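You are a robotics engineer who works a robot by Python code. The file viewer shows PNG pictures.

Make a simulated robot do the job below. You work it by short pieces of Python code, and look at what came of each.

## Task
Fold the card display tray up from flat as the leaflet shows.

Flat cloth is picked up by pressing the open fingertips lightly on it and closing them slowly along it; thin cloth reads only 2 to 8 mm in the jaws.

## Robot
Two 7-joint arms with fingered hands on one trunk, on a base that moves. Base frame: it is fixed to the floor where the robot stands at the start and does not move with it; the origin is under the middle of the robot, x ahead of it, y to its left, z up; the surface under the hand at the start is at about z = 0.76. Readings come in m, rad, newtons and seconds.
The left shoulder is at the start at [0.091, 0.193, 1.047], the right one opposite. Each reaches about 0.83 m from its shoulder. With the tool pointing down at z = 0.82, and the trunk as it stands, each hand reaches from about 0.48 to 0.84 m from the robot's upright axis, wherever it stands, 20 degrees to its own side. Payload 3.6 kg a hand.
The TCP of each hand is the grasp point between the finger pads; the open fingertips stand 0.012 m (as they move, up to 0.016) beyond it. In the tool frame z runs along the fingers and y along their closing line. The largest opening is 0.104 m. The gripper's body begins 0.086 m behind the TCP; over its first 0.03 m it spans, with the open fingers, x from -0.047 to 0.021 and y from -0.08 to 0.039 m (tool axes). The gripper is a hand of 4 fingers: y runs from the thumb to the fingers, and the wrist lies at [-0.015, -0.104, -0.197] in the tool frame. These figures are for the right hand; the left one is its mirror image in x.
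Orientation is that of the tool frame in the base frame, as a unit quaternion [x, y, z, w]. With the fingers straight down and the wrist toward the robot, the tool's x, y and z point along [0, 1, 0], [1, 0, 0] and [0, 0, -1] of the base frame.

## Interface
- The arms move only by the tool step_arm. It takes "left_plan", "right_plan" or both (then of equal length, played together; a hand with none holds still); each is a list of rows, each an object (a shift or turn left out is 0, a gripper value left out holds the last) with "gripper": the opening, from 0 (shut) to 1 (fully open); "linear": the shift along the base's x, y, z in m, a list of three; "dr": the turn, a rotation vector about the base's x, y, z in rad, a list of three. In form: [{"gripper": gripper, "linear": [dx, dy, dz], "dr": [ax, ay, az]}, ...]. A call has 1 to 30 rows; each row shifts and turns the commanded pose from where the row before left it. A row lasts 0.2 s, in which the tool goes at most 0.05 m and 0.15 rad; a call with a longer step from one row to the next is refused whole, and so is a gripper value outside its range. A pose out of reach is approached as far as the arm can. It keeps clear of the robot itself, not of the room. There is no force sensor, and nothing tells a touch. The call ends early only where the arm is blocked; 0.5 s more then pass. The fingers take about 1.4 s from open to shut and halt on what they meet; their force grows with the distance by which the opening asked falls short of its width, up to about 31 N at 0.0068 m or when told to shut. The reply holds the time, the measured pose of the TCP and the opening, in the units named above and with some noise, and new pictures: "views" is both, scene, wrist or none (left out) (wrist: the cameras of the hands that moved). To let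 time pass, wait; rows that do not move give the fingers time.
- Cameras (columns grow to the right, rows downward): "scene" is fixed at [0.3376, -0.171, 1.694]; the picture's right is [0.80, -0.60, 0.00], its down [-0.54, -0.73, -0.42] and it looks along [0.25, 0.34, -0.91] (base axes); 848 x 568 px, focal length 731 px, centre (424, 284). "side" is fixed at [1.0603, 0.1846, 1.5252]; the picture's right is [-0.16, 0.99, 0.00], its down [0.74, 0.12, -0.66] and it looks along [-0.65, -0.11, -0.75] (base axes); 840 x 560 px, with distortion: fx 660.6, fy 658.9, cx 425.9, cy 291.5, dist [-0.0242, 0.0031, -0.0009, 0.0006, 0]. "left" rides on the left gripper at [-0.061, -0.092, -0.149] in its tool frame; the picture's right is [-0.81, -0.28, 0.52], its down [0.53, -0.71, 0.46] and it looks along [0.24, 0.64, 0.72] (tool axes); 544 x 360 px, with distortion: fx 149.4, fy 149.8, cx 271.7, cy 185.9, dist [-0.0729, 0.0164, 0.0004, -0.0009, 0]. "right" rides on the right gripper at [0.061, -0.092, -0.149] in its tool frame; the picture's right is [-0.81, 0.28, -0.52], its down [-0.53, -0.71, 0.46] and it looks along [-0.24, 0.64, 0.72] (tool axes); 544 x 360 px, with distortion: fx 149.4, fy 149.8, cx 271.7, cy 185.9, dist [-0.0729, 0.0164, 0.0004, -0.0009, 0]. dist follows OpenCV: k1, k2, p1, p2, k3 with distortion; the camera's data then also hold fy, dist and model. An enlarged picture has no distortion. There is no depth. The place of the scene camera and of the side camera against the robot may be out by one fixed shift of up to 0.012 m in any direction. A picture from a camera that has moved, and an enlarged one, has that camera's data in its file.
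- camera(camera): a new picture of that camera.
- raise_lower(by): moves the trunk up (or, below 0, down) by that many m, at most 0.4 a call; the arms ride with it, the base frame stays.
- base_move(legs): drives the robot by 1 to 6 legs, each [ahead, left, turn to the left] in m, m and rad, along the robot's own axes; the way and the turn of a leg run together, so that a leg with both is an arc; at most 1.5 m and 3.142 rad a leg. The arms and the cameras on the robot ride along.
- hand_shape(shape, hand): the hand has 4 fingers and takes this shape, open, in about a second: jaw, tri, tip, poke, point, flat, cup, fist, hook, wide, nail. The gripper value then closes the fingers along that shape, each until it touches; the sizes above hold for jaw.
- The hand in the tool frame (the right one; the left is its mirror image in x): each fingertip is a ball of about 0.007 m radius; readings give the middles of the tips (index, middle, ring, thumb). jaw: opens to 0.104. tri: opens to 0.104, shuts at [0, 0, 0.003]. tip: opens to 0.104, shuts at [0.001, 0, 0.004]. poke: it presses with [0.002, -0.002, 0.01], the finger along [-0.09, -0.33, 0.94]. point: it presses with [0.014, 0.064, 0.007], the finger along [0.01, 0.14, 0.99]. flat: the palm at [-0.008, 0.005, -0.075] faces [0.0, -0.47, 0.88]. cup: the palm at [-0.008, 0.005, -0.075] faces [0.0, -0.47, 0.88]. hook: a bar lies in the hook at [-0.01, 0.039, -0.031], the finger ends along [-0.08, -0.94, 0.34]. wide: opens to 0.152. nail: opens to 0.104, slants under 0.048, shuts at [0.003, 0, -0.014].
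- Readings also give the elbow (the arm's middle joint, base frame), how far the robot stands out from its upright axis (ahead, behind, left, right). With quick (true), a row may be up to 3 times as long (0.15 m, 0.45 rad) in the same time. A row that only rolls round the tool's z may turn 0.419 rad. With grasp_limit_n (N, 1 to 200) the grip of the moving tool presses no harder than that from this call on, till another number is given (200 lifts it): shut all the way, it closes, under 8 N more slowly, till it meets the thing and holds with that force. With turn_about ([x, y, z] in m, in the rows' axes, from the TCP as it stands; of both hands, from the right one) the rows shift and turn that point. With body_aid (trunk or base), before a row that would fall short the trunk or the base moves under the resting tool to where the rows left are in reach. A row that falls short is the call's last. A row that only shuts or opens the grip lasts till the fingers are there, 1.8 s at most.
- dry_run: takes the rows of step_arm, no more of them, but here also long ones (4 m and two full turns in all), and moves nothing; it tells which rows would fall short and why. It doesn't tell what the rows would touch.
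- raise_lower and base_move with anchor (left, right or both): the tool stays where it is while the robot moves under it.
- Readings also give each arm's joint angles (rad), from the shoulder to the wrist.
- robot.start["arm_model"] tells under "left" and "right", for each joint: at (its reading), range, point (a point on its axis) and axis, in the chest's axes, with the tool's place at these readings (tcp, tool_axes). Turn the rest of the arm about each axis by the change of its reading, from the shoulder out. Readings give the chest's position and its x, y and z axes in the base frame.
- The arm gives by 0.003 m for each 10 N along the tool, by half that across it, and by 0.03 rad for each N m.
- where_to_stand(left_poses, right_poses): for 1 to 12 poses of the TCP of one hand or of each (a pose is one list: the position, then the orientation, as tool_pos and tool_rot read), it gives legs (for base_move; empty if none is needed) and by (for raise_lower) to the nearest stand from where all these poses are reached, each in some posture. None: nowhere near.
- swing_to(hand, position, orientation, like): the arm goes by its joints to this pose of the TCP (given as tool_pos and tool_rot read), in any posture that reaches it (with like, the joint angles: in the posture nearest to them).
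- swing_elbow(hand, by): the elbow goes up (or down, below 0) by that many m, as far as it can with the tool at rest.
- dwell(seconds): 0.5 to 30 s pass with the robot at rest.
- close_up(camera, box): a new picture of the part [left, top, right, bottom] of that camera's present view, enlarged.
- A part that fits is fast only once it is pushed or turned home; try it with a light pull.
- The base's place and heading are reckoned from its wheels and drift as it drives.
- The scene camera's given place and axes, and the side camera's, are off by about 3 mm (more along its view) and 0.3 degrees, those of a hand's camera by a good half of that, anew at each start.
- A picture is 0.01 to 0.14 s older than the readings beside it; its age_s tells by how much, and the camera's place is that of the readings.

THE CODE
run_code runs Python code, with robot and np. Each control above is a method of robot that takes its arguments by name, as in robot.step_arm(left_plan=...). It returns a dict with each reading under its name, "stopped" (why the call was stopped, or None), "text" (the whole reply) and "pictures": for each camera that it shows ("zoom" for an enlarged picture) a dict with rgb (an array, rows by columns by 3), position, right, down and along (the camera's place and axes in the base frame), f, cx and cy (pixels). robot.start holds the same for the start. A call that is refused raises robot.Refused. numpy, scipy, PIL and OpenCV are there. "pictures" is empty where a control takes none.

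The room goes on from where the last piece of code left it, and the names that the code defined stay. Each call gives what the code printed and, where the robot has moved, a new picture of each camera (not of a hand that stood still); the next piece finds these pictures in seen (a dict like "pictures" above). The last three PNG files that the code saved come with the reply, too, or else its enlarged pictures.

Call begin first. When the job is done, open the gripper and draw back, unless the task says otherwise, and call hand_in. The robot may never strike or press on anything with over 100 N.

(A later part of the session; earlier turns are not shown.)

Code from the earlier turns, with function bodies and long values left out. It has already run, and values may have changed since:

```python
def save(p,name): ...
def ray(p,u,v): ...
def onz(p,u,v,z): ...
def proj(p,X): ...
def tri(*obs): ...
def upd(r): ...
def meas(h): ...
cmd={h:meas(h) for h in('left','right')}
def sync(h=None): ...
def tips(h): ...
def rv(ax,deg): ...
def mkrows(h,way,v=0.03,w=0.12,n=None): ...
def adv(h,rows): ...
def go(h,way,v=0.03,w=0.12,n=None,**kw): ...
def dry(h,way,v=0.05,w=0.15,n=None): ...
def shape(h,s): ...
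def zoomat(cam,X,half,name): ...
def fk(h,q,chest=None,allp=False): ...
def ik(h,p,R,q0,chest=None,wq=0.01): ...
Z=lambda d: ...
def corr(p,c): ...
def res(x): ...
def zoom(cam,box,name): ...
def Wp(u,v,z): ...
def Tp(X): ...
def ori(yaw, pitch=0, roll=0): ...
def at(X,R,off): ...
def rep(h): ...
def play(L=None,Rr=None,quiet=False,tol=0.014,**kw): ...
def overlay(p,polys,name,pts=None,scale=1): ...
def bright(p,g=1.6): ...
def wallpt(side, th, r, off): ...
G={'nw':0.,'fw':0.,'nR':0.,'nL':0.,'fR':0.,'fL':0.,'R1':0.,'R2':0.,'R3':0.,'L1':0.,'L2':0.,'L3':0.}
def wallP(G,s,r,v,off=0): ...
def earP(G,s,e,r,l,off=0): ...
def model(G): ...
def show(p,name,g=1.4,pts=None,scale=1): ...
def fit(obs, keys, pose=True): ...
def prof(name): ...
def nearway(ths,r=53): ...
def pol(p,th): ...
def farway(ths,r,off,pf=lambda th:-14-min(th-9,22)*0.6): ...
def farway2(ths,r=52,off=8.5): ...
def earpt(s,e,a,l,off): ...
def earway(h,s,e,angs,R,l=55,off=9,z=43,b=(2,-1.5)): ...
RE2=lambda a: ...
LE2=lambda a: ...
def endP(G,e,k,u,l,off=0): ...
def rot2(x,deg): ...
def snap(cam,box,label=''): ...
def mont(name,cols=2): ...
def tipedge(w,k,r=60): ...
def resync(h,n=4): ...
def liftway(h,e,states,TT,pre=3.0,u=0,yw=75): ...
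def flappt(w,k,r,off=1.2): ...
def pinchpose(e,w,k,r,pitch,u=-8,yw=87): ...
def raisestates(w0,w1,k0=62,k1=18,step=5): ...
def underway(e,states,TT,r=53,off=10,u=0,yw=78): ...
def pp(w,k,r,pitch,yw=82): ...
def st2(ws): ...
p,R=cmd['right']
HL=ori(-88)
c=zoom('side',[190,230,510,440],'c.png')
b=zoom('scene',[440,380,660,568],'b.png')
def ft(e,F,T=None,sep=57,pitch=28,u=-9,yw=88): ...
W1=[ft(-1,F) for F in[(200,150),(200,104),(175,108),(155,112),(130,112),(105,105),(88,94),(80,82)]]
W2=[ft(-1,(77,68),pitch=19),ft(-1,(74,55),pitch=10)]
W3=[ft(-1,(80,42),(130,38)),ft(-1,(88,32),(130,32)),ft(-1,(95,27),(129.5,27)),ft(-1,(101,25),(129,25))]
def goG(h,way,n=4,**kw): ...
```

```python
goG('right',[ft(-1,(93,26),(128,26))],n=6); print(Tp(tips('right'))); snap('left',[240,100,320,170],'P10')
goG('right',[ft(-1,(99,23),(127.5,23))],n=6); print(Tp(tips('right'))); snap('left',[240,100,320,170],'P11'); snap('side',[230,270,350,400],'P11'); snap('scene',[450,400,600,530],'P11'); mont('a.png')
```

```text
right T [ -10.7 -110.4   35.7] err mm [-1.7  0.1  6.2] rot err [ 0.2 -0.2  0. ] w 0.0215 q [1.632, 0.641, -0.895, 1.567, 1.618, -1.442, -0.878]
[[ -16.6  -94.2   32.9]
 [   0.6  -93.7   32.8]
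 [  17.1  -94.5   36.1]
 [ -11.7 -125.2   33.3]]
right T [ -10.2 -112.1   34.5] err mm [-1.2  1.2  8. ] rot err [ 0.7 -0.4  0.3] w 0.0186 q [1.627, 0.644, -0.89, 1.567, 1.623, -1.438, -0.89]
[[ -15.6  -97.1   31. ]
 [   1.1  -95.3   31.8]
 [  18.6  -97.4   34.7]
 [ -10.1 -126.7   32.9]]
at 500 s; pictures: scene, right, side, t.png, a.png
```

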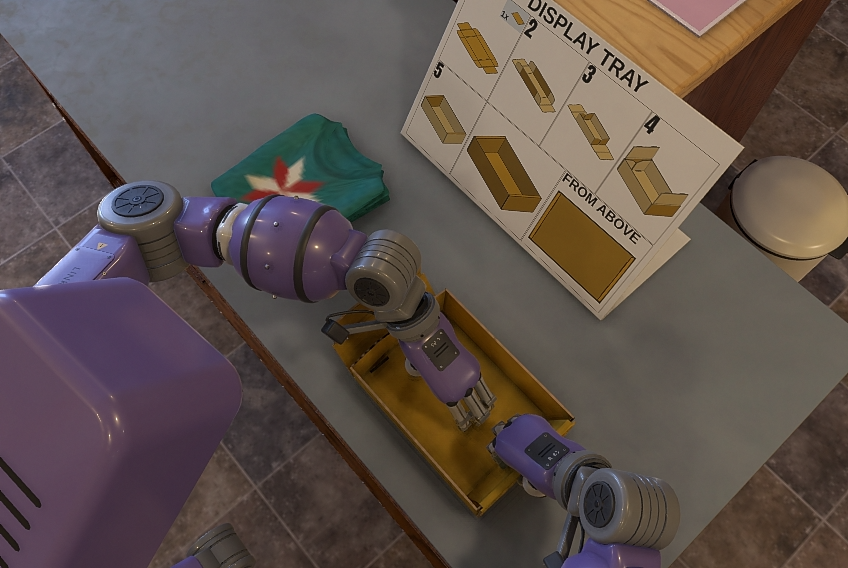

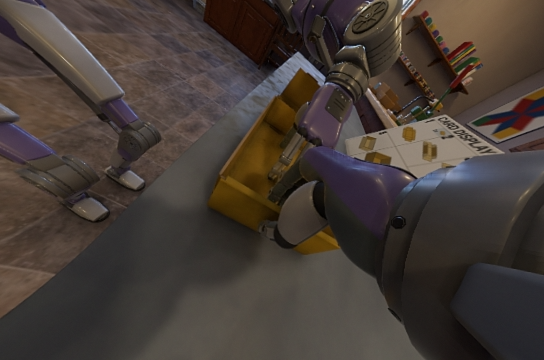

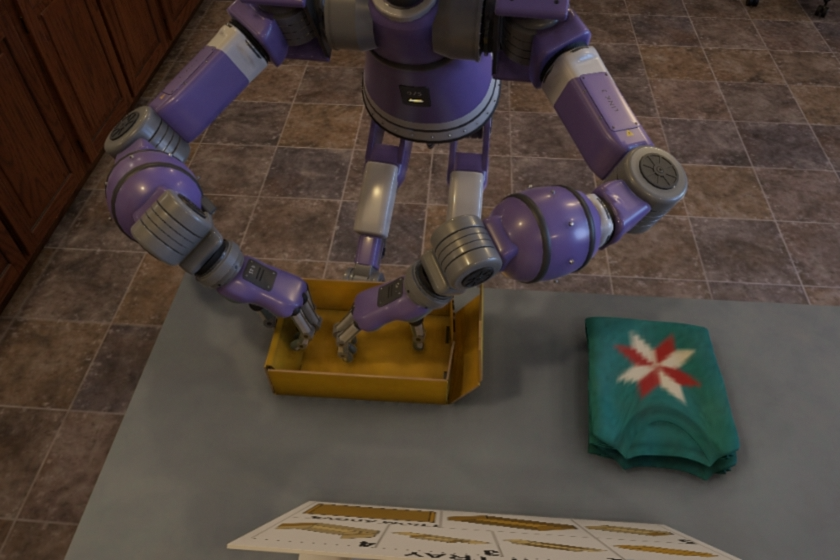

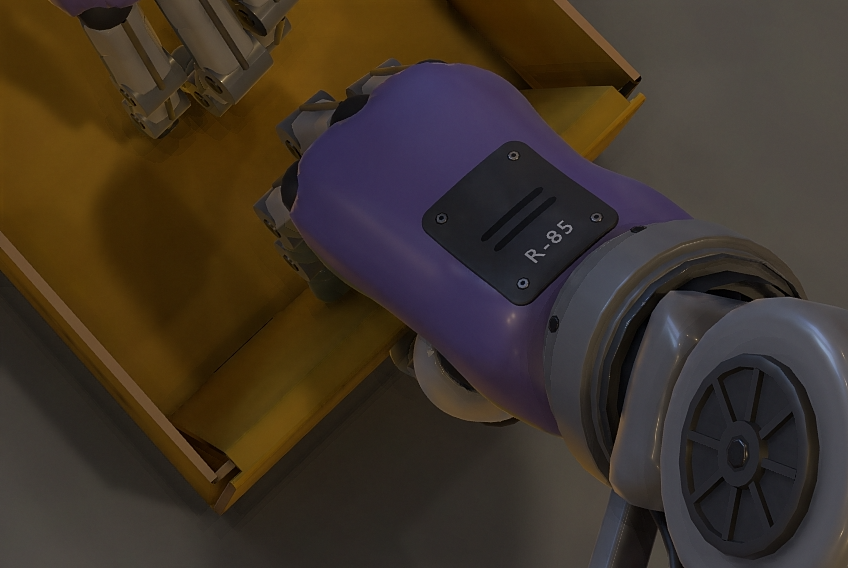

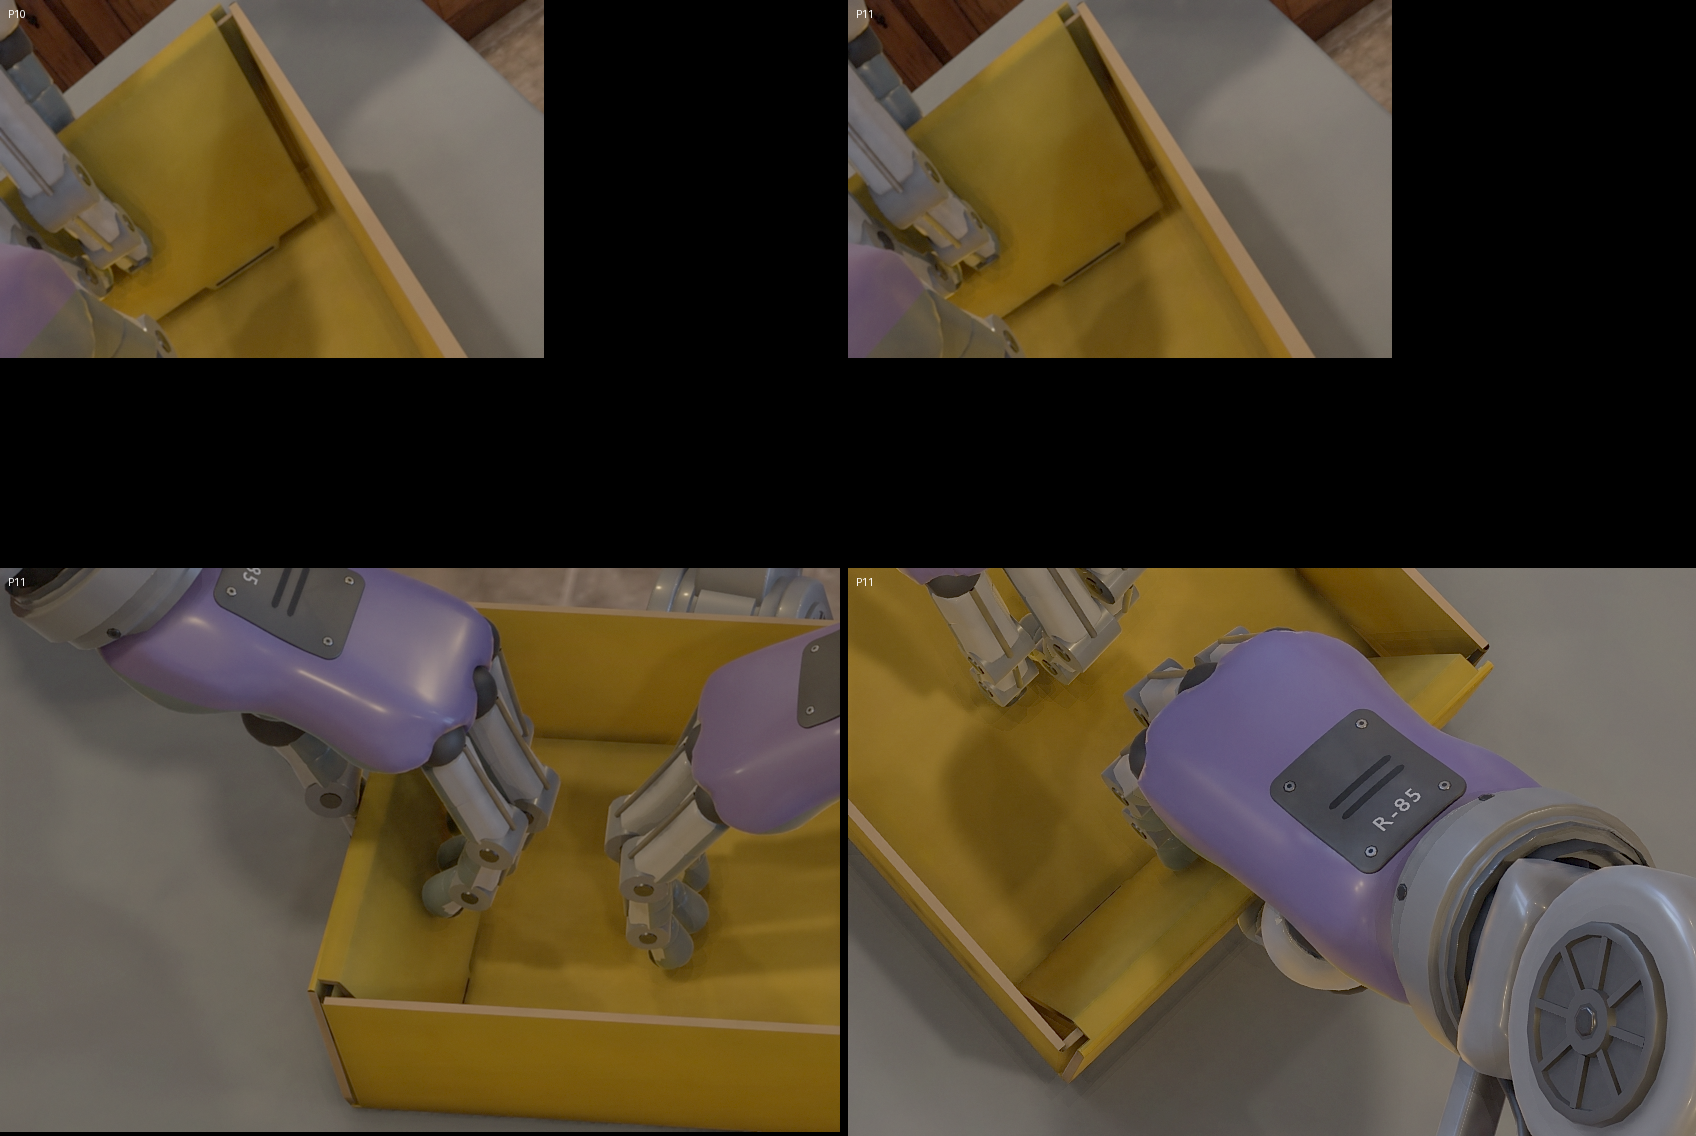

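```python
p,R=cmd['right']
go('right',[(p+[0,0,0.005],R)],v=0.002); print(Tp(tips('right'))); snap('left',[240,100,320,170],'up5')
go('right',[(p+[0,0,0.008],R)],v=0.002); print(Tp(tips('right'))); snap('left',[240,100,320,170],'up8')
go('right',[(None,None,0.05)]); upd(robot.dwell(seconds=0.7)); rep('right'); print(Tp(tips('right'))); snap('left',[240,100,320,170],'g.05')
mont('a.png',3); snap('side',[230,270,350,400],''); snap('scene',[450,400,600,530],''); mont('b.png')
```

```text
right T [ -10.3 -112.    35.6] err mm [-1.3  1.2  4.1] rot err [ 0.5 -0.1  0.3] w 0.0186 q [1.63, 0.642, -0.89, 1.566, 1.623, -1.443, -0.887]
[[ -15.7  -97.1   32.1]
 [   1.   -95.3   32.8]
 [  18.5  -97.4   35.6]
 [ -10.2 -126.7   34.1]]
right T [ -10.5 -112.5   35.8] err mm [-1.5  0.7  1.3] rot err [0.3 0.  0.3] w 0.0184 q [1.63, 0.644, -0.89, 1.567, 1.623, -1.447, -0.885]
[[ -16.3  -96.4   33.6]
 [   0.7  -95.7   32.9]
 [  18.3  -97.9   35.7]
 [ -10.4 -127.2   34.3]]
right T [ -11.4 -113.    36. ] err mm [-2.4  0.2  1.5] rot err [0.1 0.1 0.3] w 0.0166 q [1.632, 0.646, -0.892, 1.571, 1.621, -1.449, -0.881]
right T [ -11.5 -113.9   35.8] err mm [-2.5 -0.7  1.3] rot err [-0.1 -0.1  0. ] w 0.0147 q [1.632, 0.646, -0.894, 1.571, 1.616, -1.45, -0.878]
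[[ -15.2 -100.9   32.6]
 [  -0.1 -100.2   32.9]
 [  16.7 -100.7   36.6]
 [ -11.8 -126.1   34.1]]
at 504 s; pictures: scene, right, side, a.png, t.png, b.png
```

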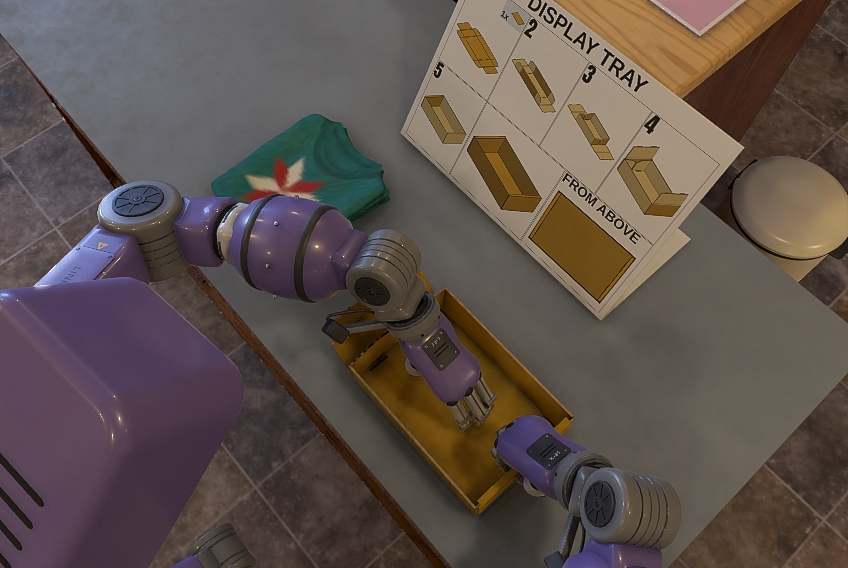

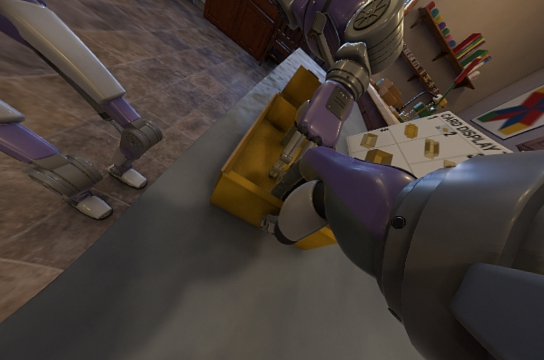

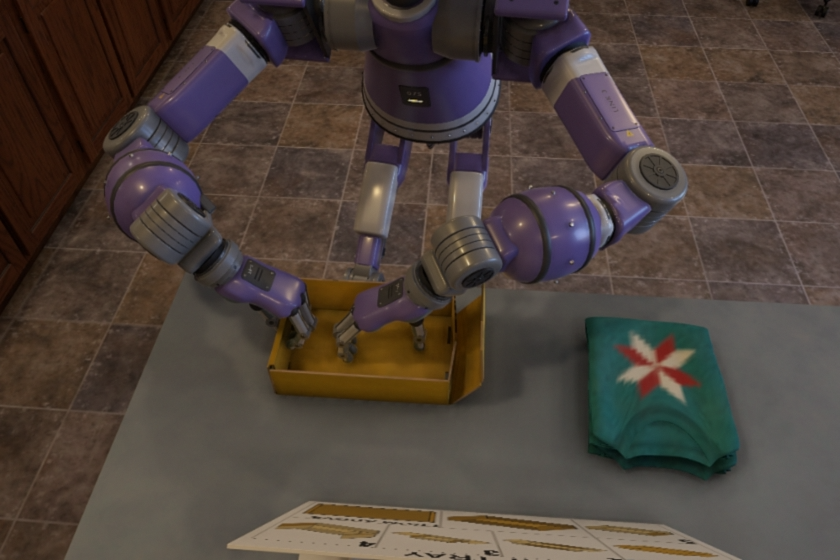

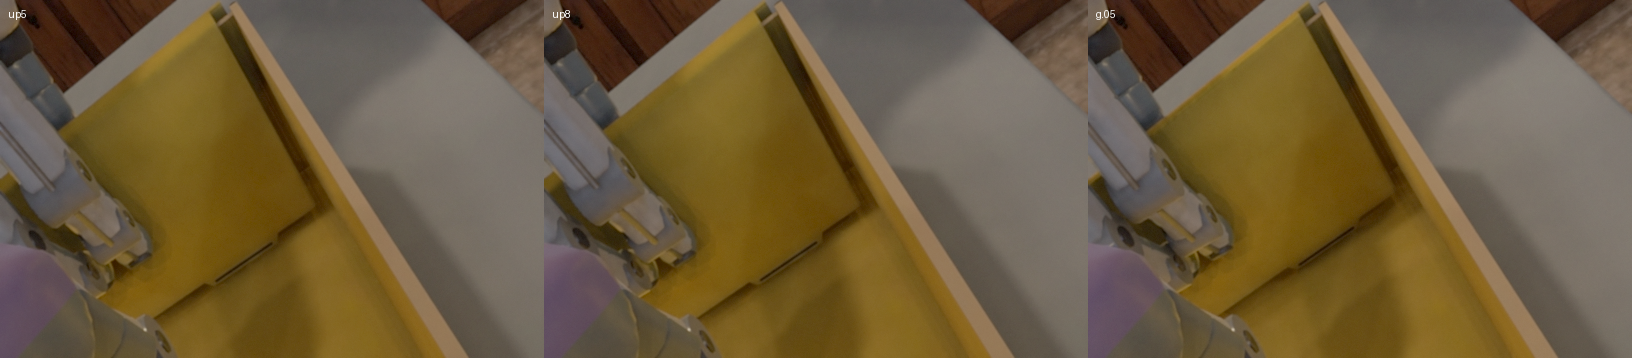

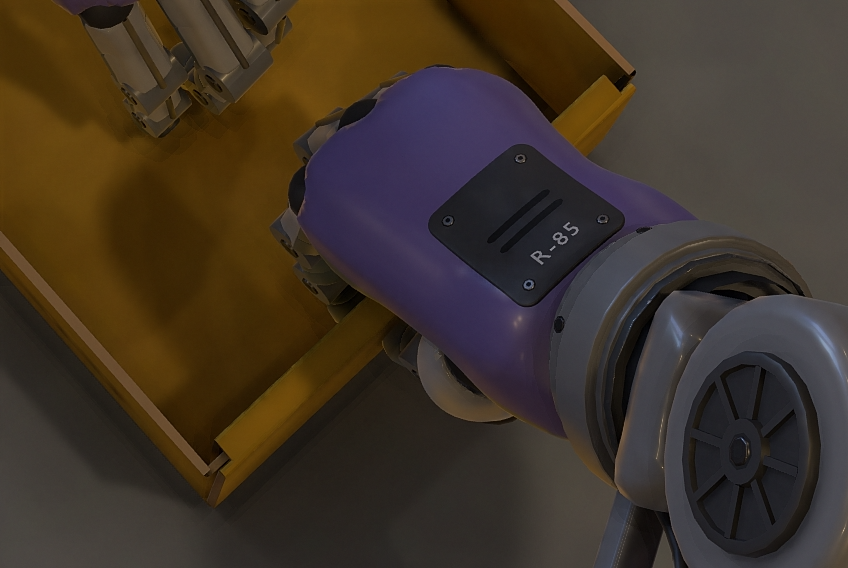

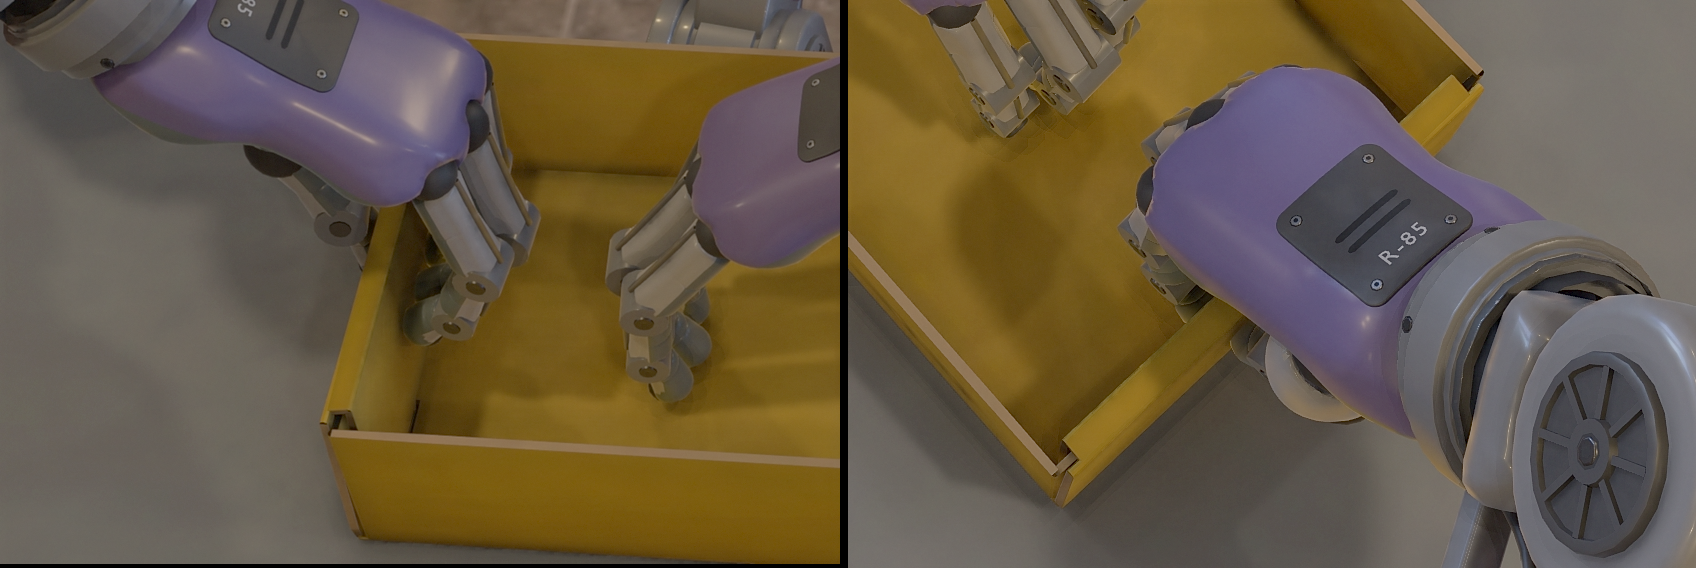

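```python
go('right',[(None,None,0.0)]); upd(robot.dwell(seconds=1.0)); rep('right'); print(Tp(tips('right'))); z1_=snap('left',[255,120,305,165],'shut')
p,R=cmd['right']
go('right',[(p+[0,0,-0.004],R)],v=0.001); print(Tp(tips('right'))); snap('left',[255,120,305,165],'down4')
mont('a.png',2); snap('side',[240,310,330,400],''); snap('scene',[450,440,560,530],''); mont('b.png')
overlay(bright(z1_),[([Wp(*x) for x in pl],'red') for pl in model(G)[:11]],'c.png')
```

```text
right T [ -11.4 -115.9   35.8] err mm [-2.4 -2.6  1.3] rot err [-0.2 -0.2  0. ] w 0.0098 q [1.634, 0.648, -0.894, 1.571, 1.614, -1.449, -0.876]
right T [ -11.5 -115.7   35.7] err mm [-2.5 -2.5  1.2] rot err [-0.2 -0.2  0. ] w 0.0098 q [1.634, 0.648, -0.894, 1.571, 1.614, -1.449, -0.876]
[[ -19.1 -105.2   32.7]
 [  -0.4 -105.6   32.4]
 [  17.6 -104.2   36.7]
 [ -13.  -123.6   35. ]]
right T [ -11.2 -115.3   34.8] err mm [-2.2 -2.   4.3] rot err [-0.1 -0.3  0. ] w 0.009 q [1.63, 0.646, -0.894, 1.571, 1.613, -1.445, -0.88]
[[ -18.9 -104.7   31.8]
 [   1.  -104.9   32. ]
 [  15.9 -104.5   36. ]
 [ -12.7 -123.1   34.1]]
at 507 s; pictures: scene, side, t.png, b.png, c.png
```

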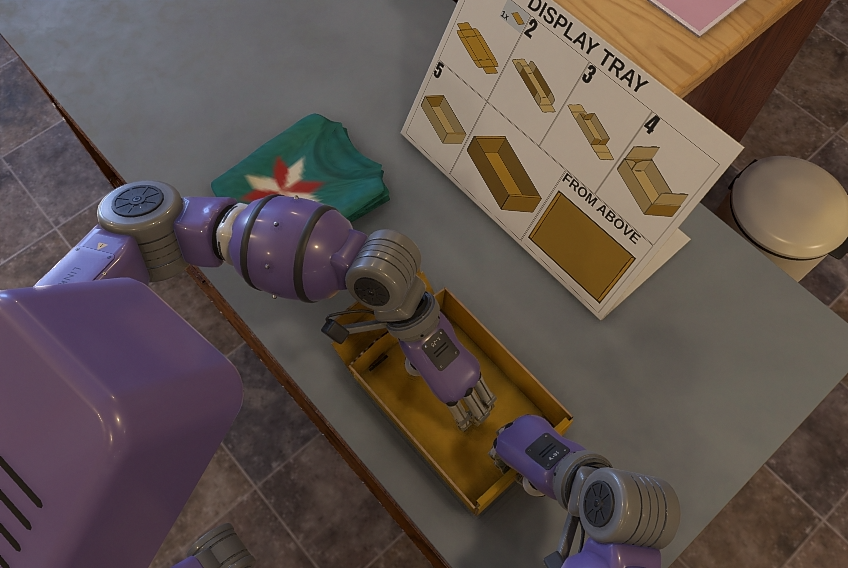

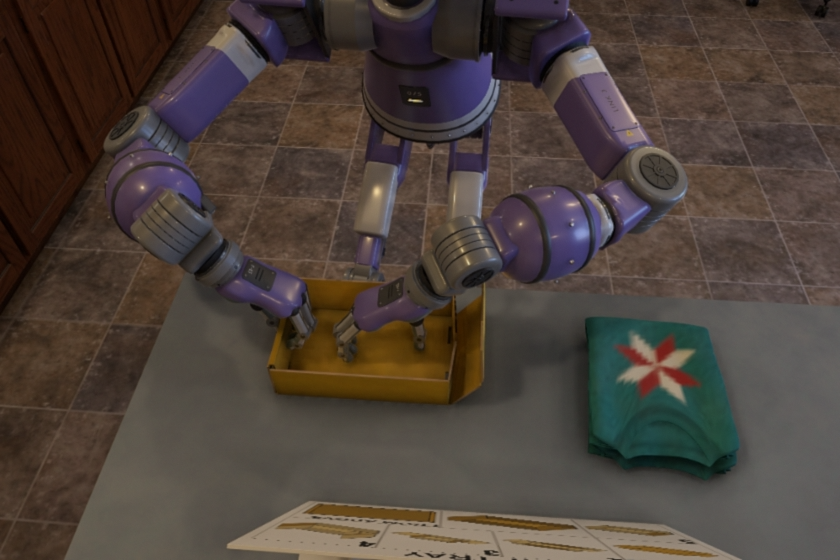

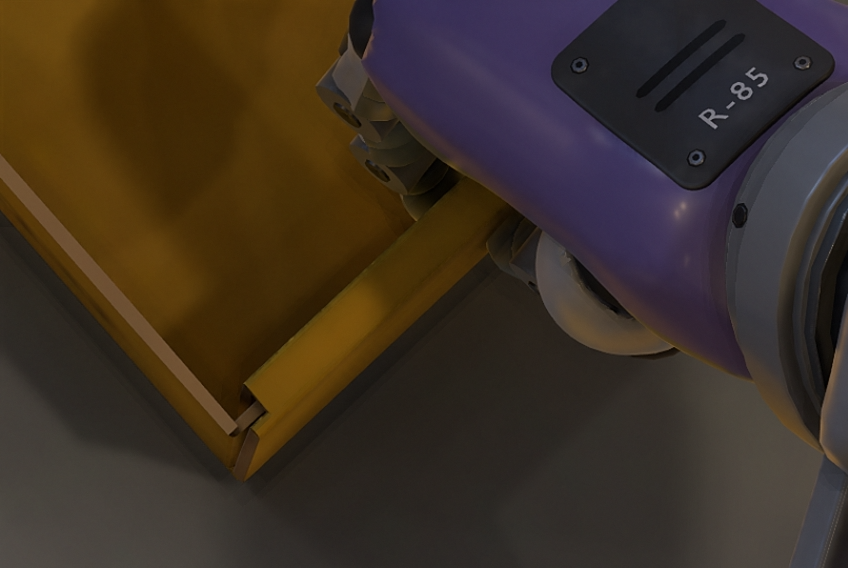

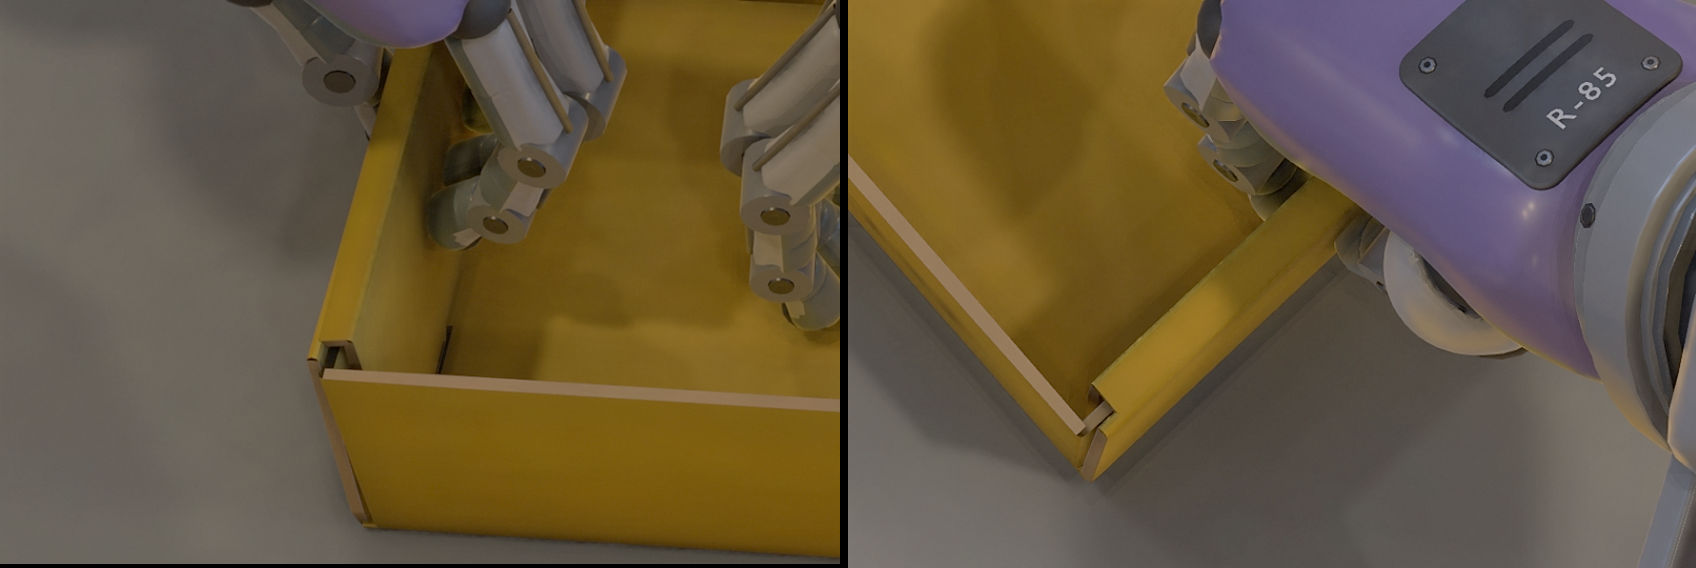

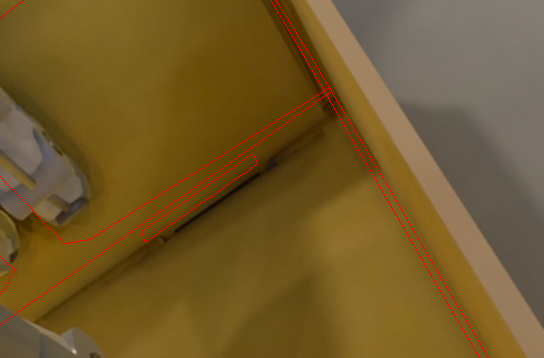

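```python
snap('left',[262,130,298,160],'pressed')
p,R=cmd['right']
go('right',[(p+[0,0,0.001],R,0.16)]); upd(robot.dwell(seconds=1.0)); print(Tp(tips('right'))); snap('left',[262,130,298,160],'g.16')
go('right',[(None,None,0.3)]); upd(robot.dwell(seconds=1.0)); print(Tp(tips('right'))); snap('left',[262,130,298,160],'g.3')
mont('a.png',3); snap('side',[240,310,330,400],''); snap('scene',[450,440,560,530],''); mont('b.png')
```

```text
right T [ -11.2 -113.1   33.7] err mm [-2.2  0.2  2.2] rot err [-0.2 -0.2 -0.1] w 0.0168 q [1.628, 0.644, -0.895, 1.569, 1.609, -1.443, -0.878]
[[ -19.1 -101.    30.5]
 [   0.5  -99.8   30.6]
 [  16.2 -100.    35.2]
 [ -13.  -124.7   33.6]]
right T [ -10.1 -112.    32.4] err mm [-1.1  1.3  0.9] rot err [-0.3 -0.1 -0.2] w 0.0299 q [1.63, 0.642, -0.895, 1.569, 1.609, -1.445, -0.874]
[[ -15.5  -89.7   28.5]
 [   2.1  -90.8   28.4]
 [  18.   -89.9   31.7]
 [ -11.  -135.    30. ]]
at 511 s; pictures: scene, right, side, a.png, t.png, b.png
```

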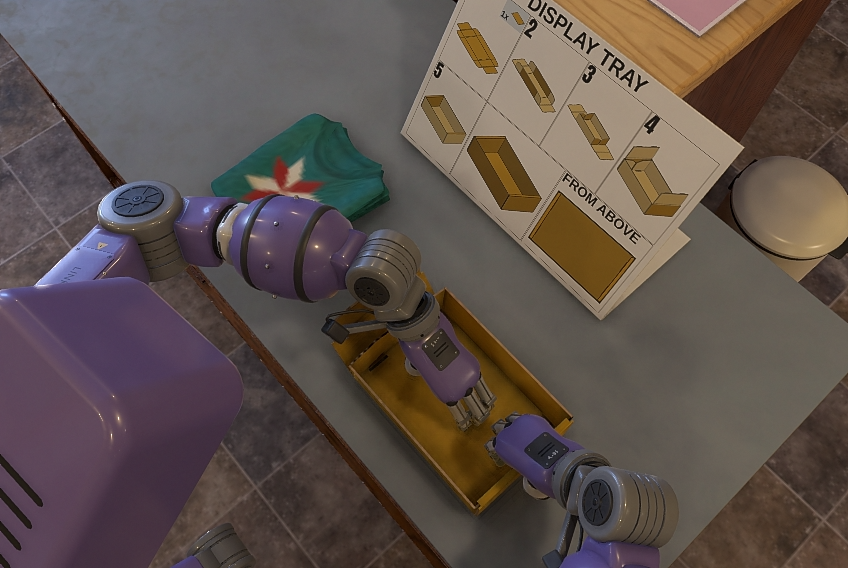

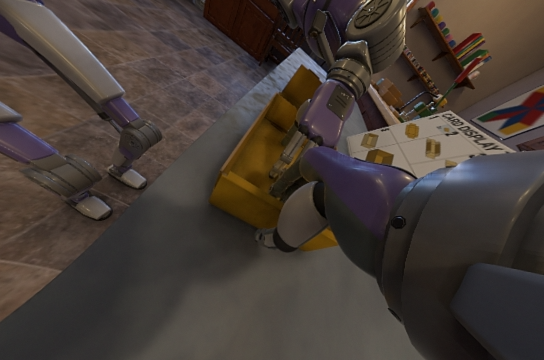

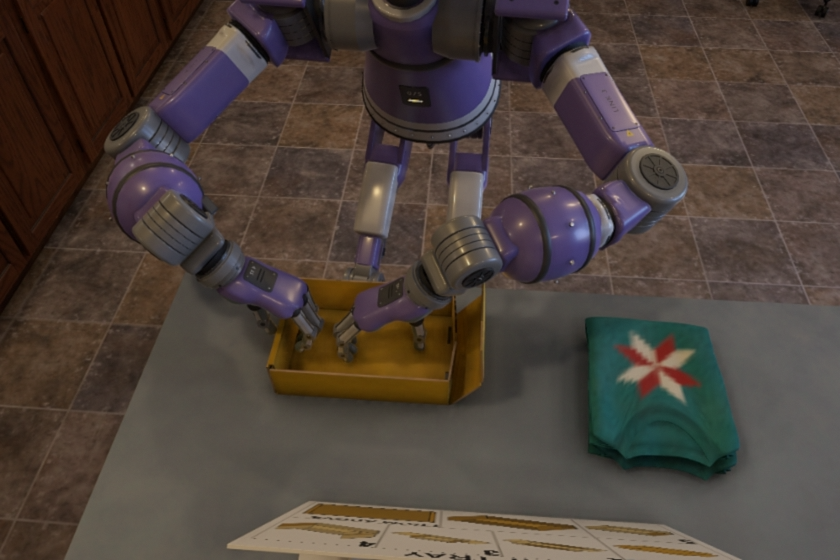

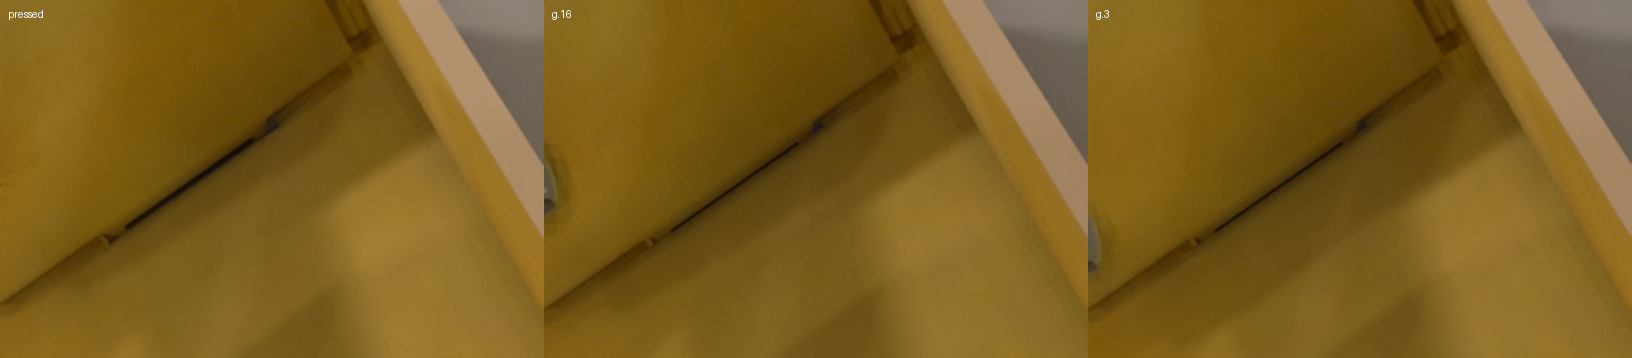

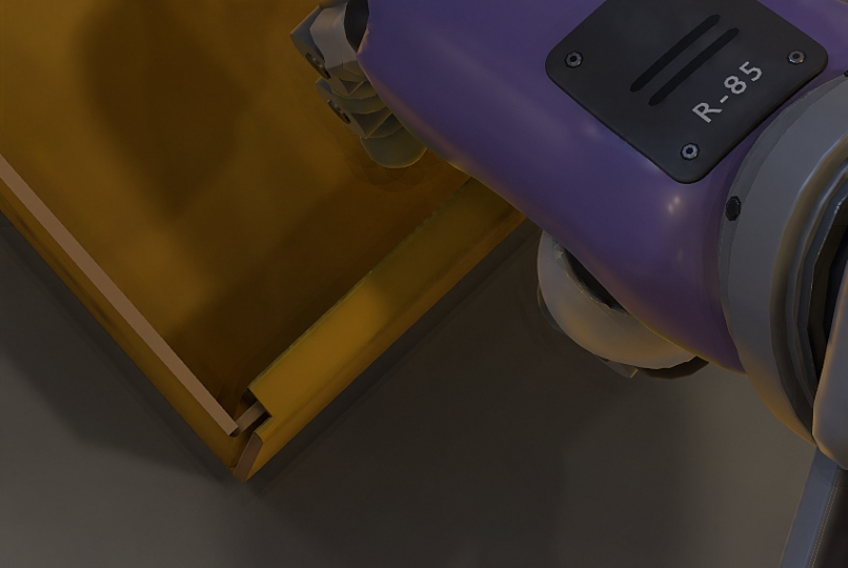

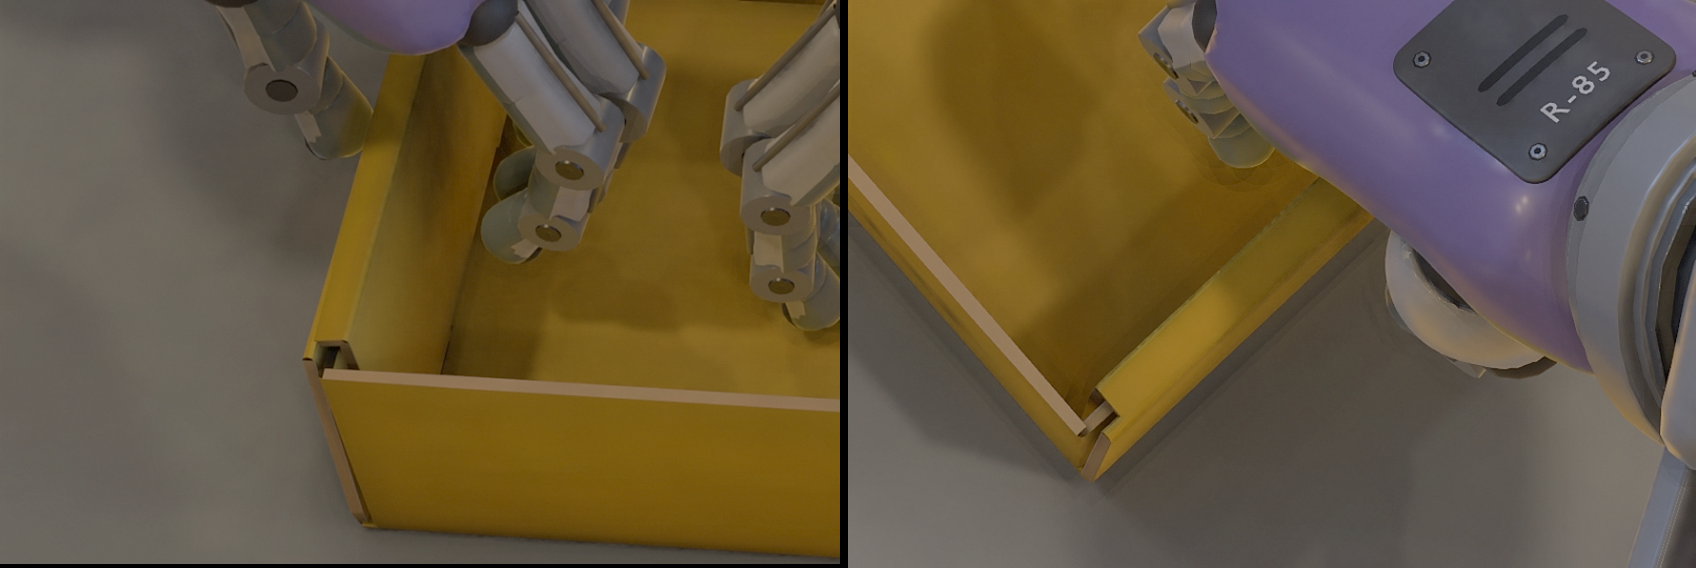

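```python
p,R=cmd['right']; go('right',[(p+[0,0,0.085],R),(Wp(-10,-190,150),ori(80,0))],v=0.012)
go('left',[(Wp(-10,20,30),HL)],v=0.006); go('left',[(Wp(-10,15,120),HL),(Wp(-10,30,185),HL),(Wp(-12,215,190),ori(-84,20))],v=0.02)
shape('left','jaw'); go('left',[(None,None,0.4)],quiet=True)
c=zoom('side',[230,240,520,430],'c.png'); b=zoom('scene',[310,240,610,530],'b.png')
G.update(R1=90,R2=90,R3=90,nR=90,fR=90,L1=60,L2=14,L3=14); show(c,'c.png'); show(b,'b.png')
```

```text
right T [ -12.6 -190.8  153.4] err mm [-2.6 -0.8  3.4] rot err [-0.1 -0.1 -0.1] w 0.0299 q [1.829, 0.799, -0.798, 1.571, 1.772, -1.613, -0.752]
left T [-11.1  19.7  30.8] err mm [-1.1 -0.3  0.8] rot err [0.3 0.  0.1] w 0.0851 q [1.77, 0.649, -1.171, 1.719, 1.546, -1.171, -0.487]
left T [-13.3 213.9 189.1] err mm [-1.3 -1.1 -0.9] rot err [ 0.4  0.1 -0.1] w 0.0851 q [1.684, 1.164, -0.73, 1.682, 2.194, -1.339, -0.908]
left jaw [[-0.0055, 0.0585, 0.0038], [0.0103, 0.0596, 0.004], [0.0279, 0.0593, -0.0003], [0.0006, -0.0593, 0.0027]] 0.0983
at 523 s; pictures: scene, right, left, side, c.png, b.png
```

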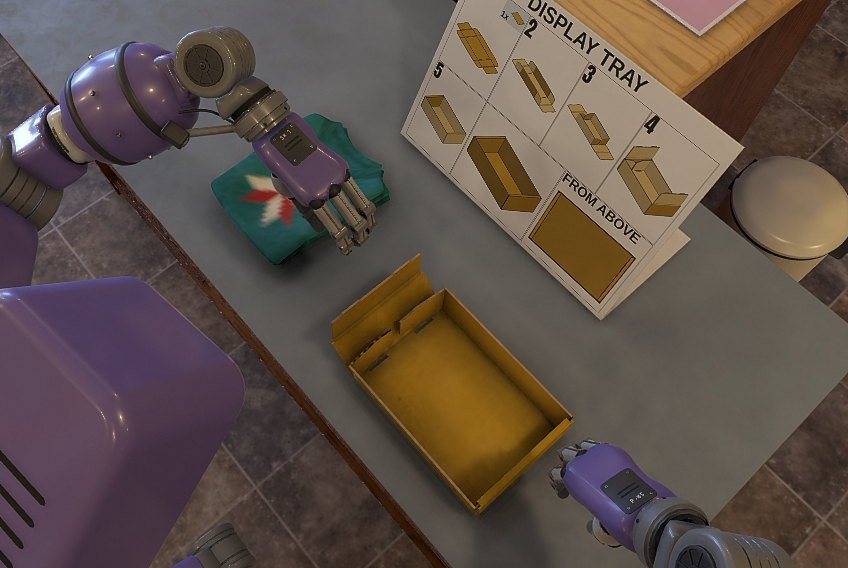

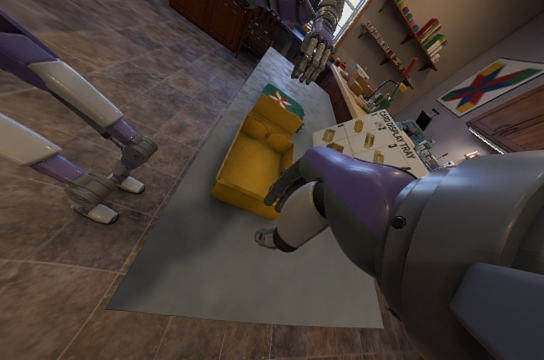

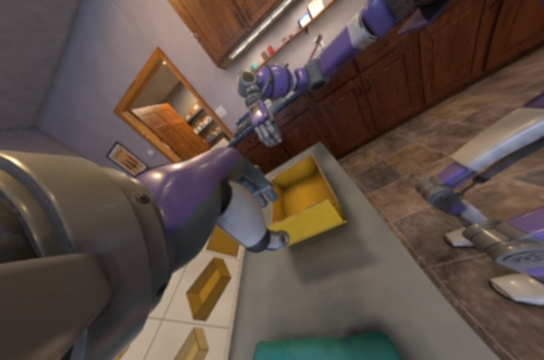

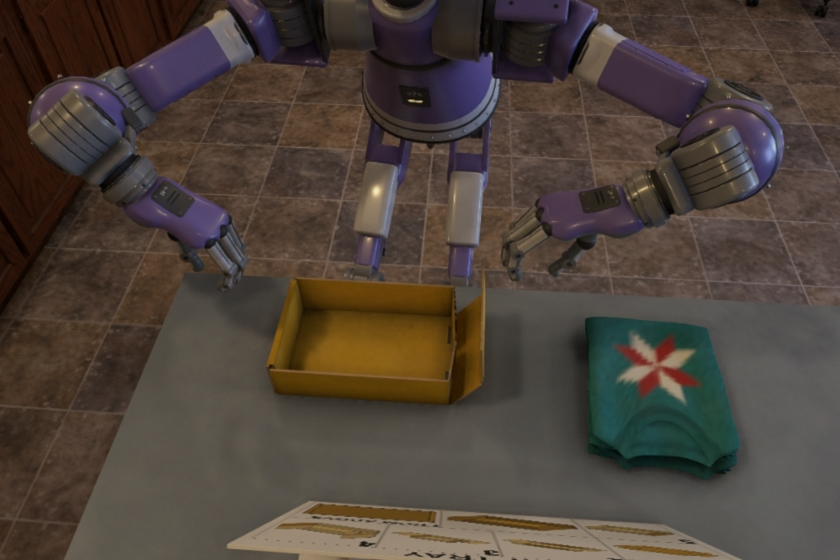

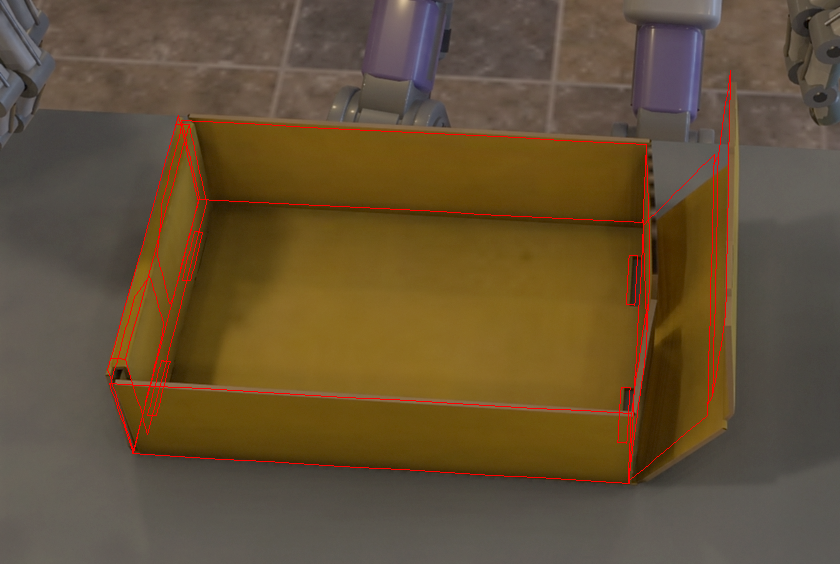

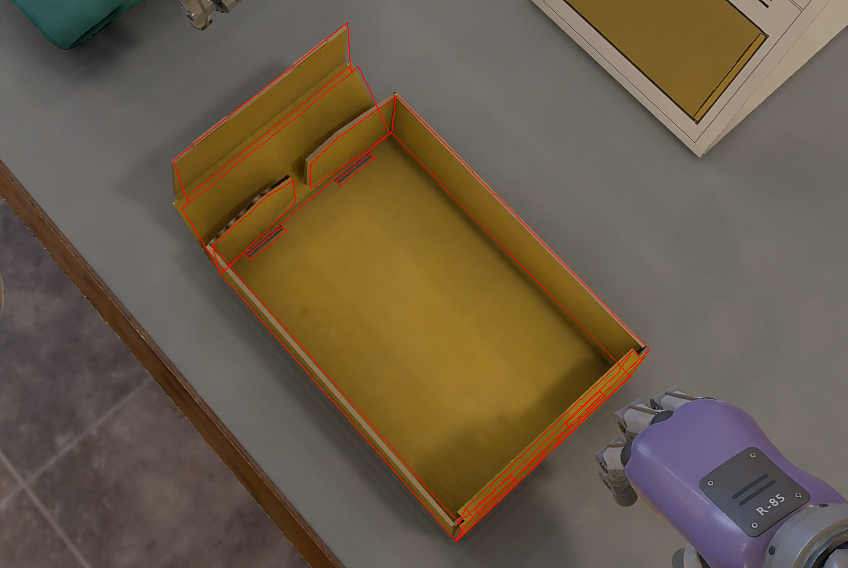

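```python
d=zoom('scene',[330,290,470,400],'t.png'); e=zoom('side',[400,290,500,410],'a.png')
shape('right','wide'); HR=ori(87); go('right',[(None,None,0.62)],quiet=True)
go('right',[(Wp(-8,-33,130),HR)],v=0.025); go('right',[(Wp(-8,-33,30),HR)],v=0.015); resync('right',2)
go('right',[(Wp(-8,-33,5),HR)],v=0.005); print(Tp(tips('right')))
d=zoom('scene',[330,290,470,400],'b.png'); e=zoom('side',[400,290,500,410],'a.png'); show(d,'b.png'); show(e,'a.png')
```

```text
right wide [[0.0055, 0.0821, -0.0138], [-0.0111, 0.0792, -0.0097], [-0.0279, 0.082, -0.016], [-0.0018, -0.0836, -0.0143]] 0.1491
right T [-10.1 -30.4 133.1] err mm [-2.1  2.6  3.1] rot err [-0.2  0.1  0. ] w 0.095 q [1.847, 0.464, -0.913, 1.592, 1.616, -1.525, -0.579]
right T [ -9.5 -31.4  33.6] err mm [-1.5  1.6  3.6] rot err [-0.2  0.1  0. ] w 0.095 q [1.679, 0.492, -0.988, 1.585, 1.52, -1.374, -0.696]
resync right [[-1.4, 1.6, 3.7], [-1.5, 1.7, 3.7]]
right T [ -7.3 -32.4  10.8] err mm [0.7 0.6 5.8] rot err [ 1.2 -0.7 -0.2] w 0.0939 q [1.628, 0.499, -0.984, 1.567, 1.506, -1.326, -0.75]
[[-10.1  23.1   8.2]
 [  7.4  21.9   8.3]
 [ 23.8  20.2  12.6]
 [-10.6 -87.4   7.1]]
at 533 s; pictures: scene, right, side, t.png, b.png, a.png
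```

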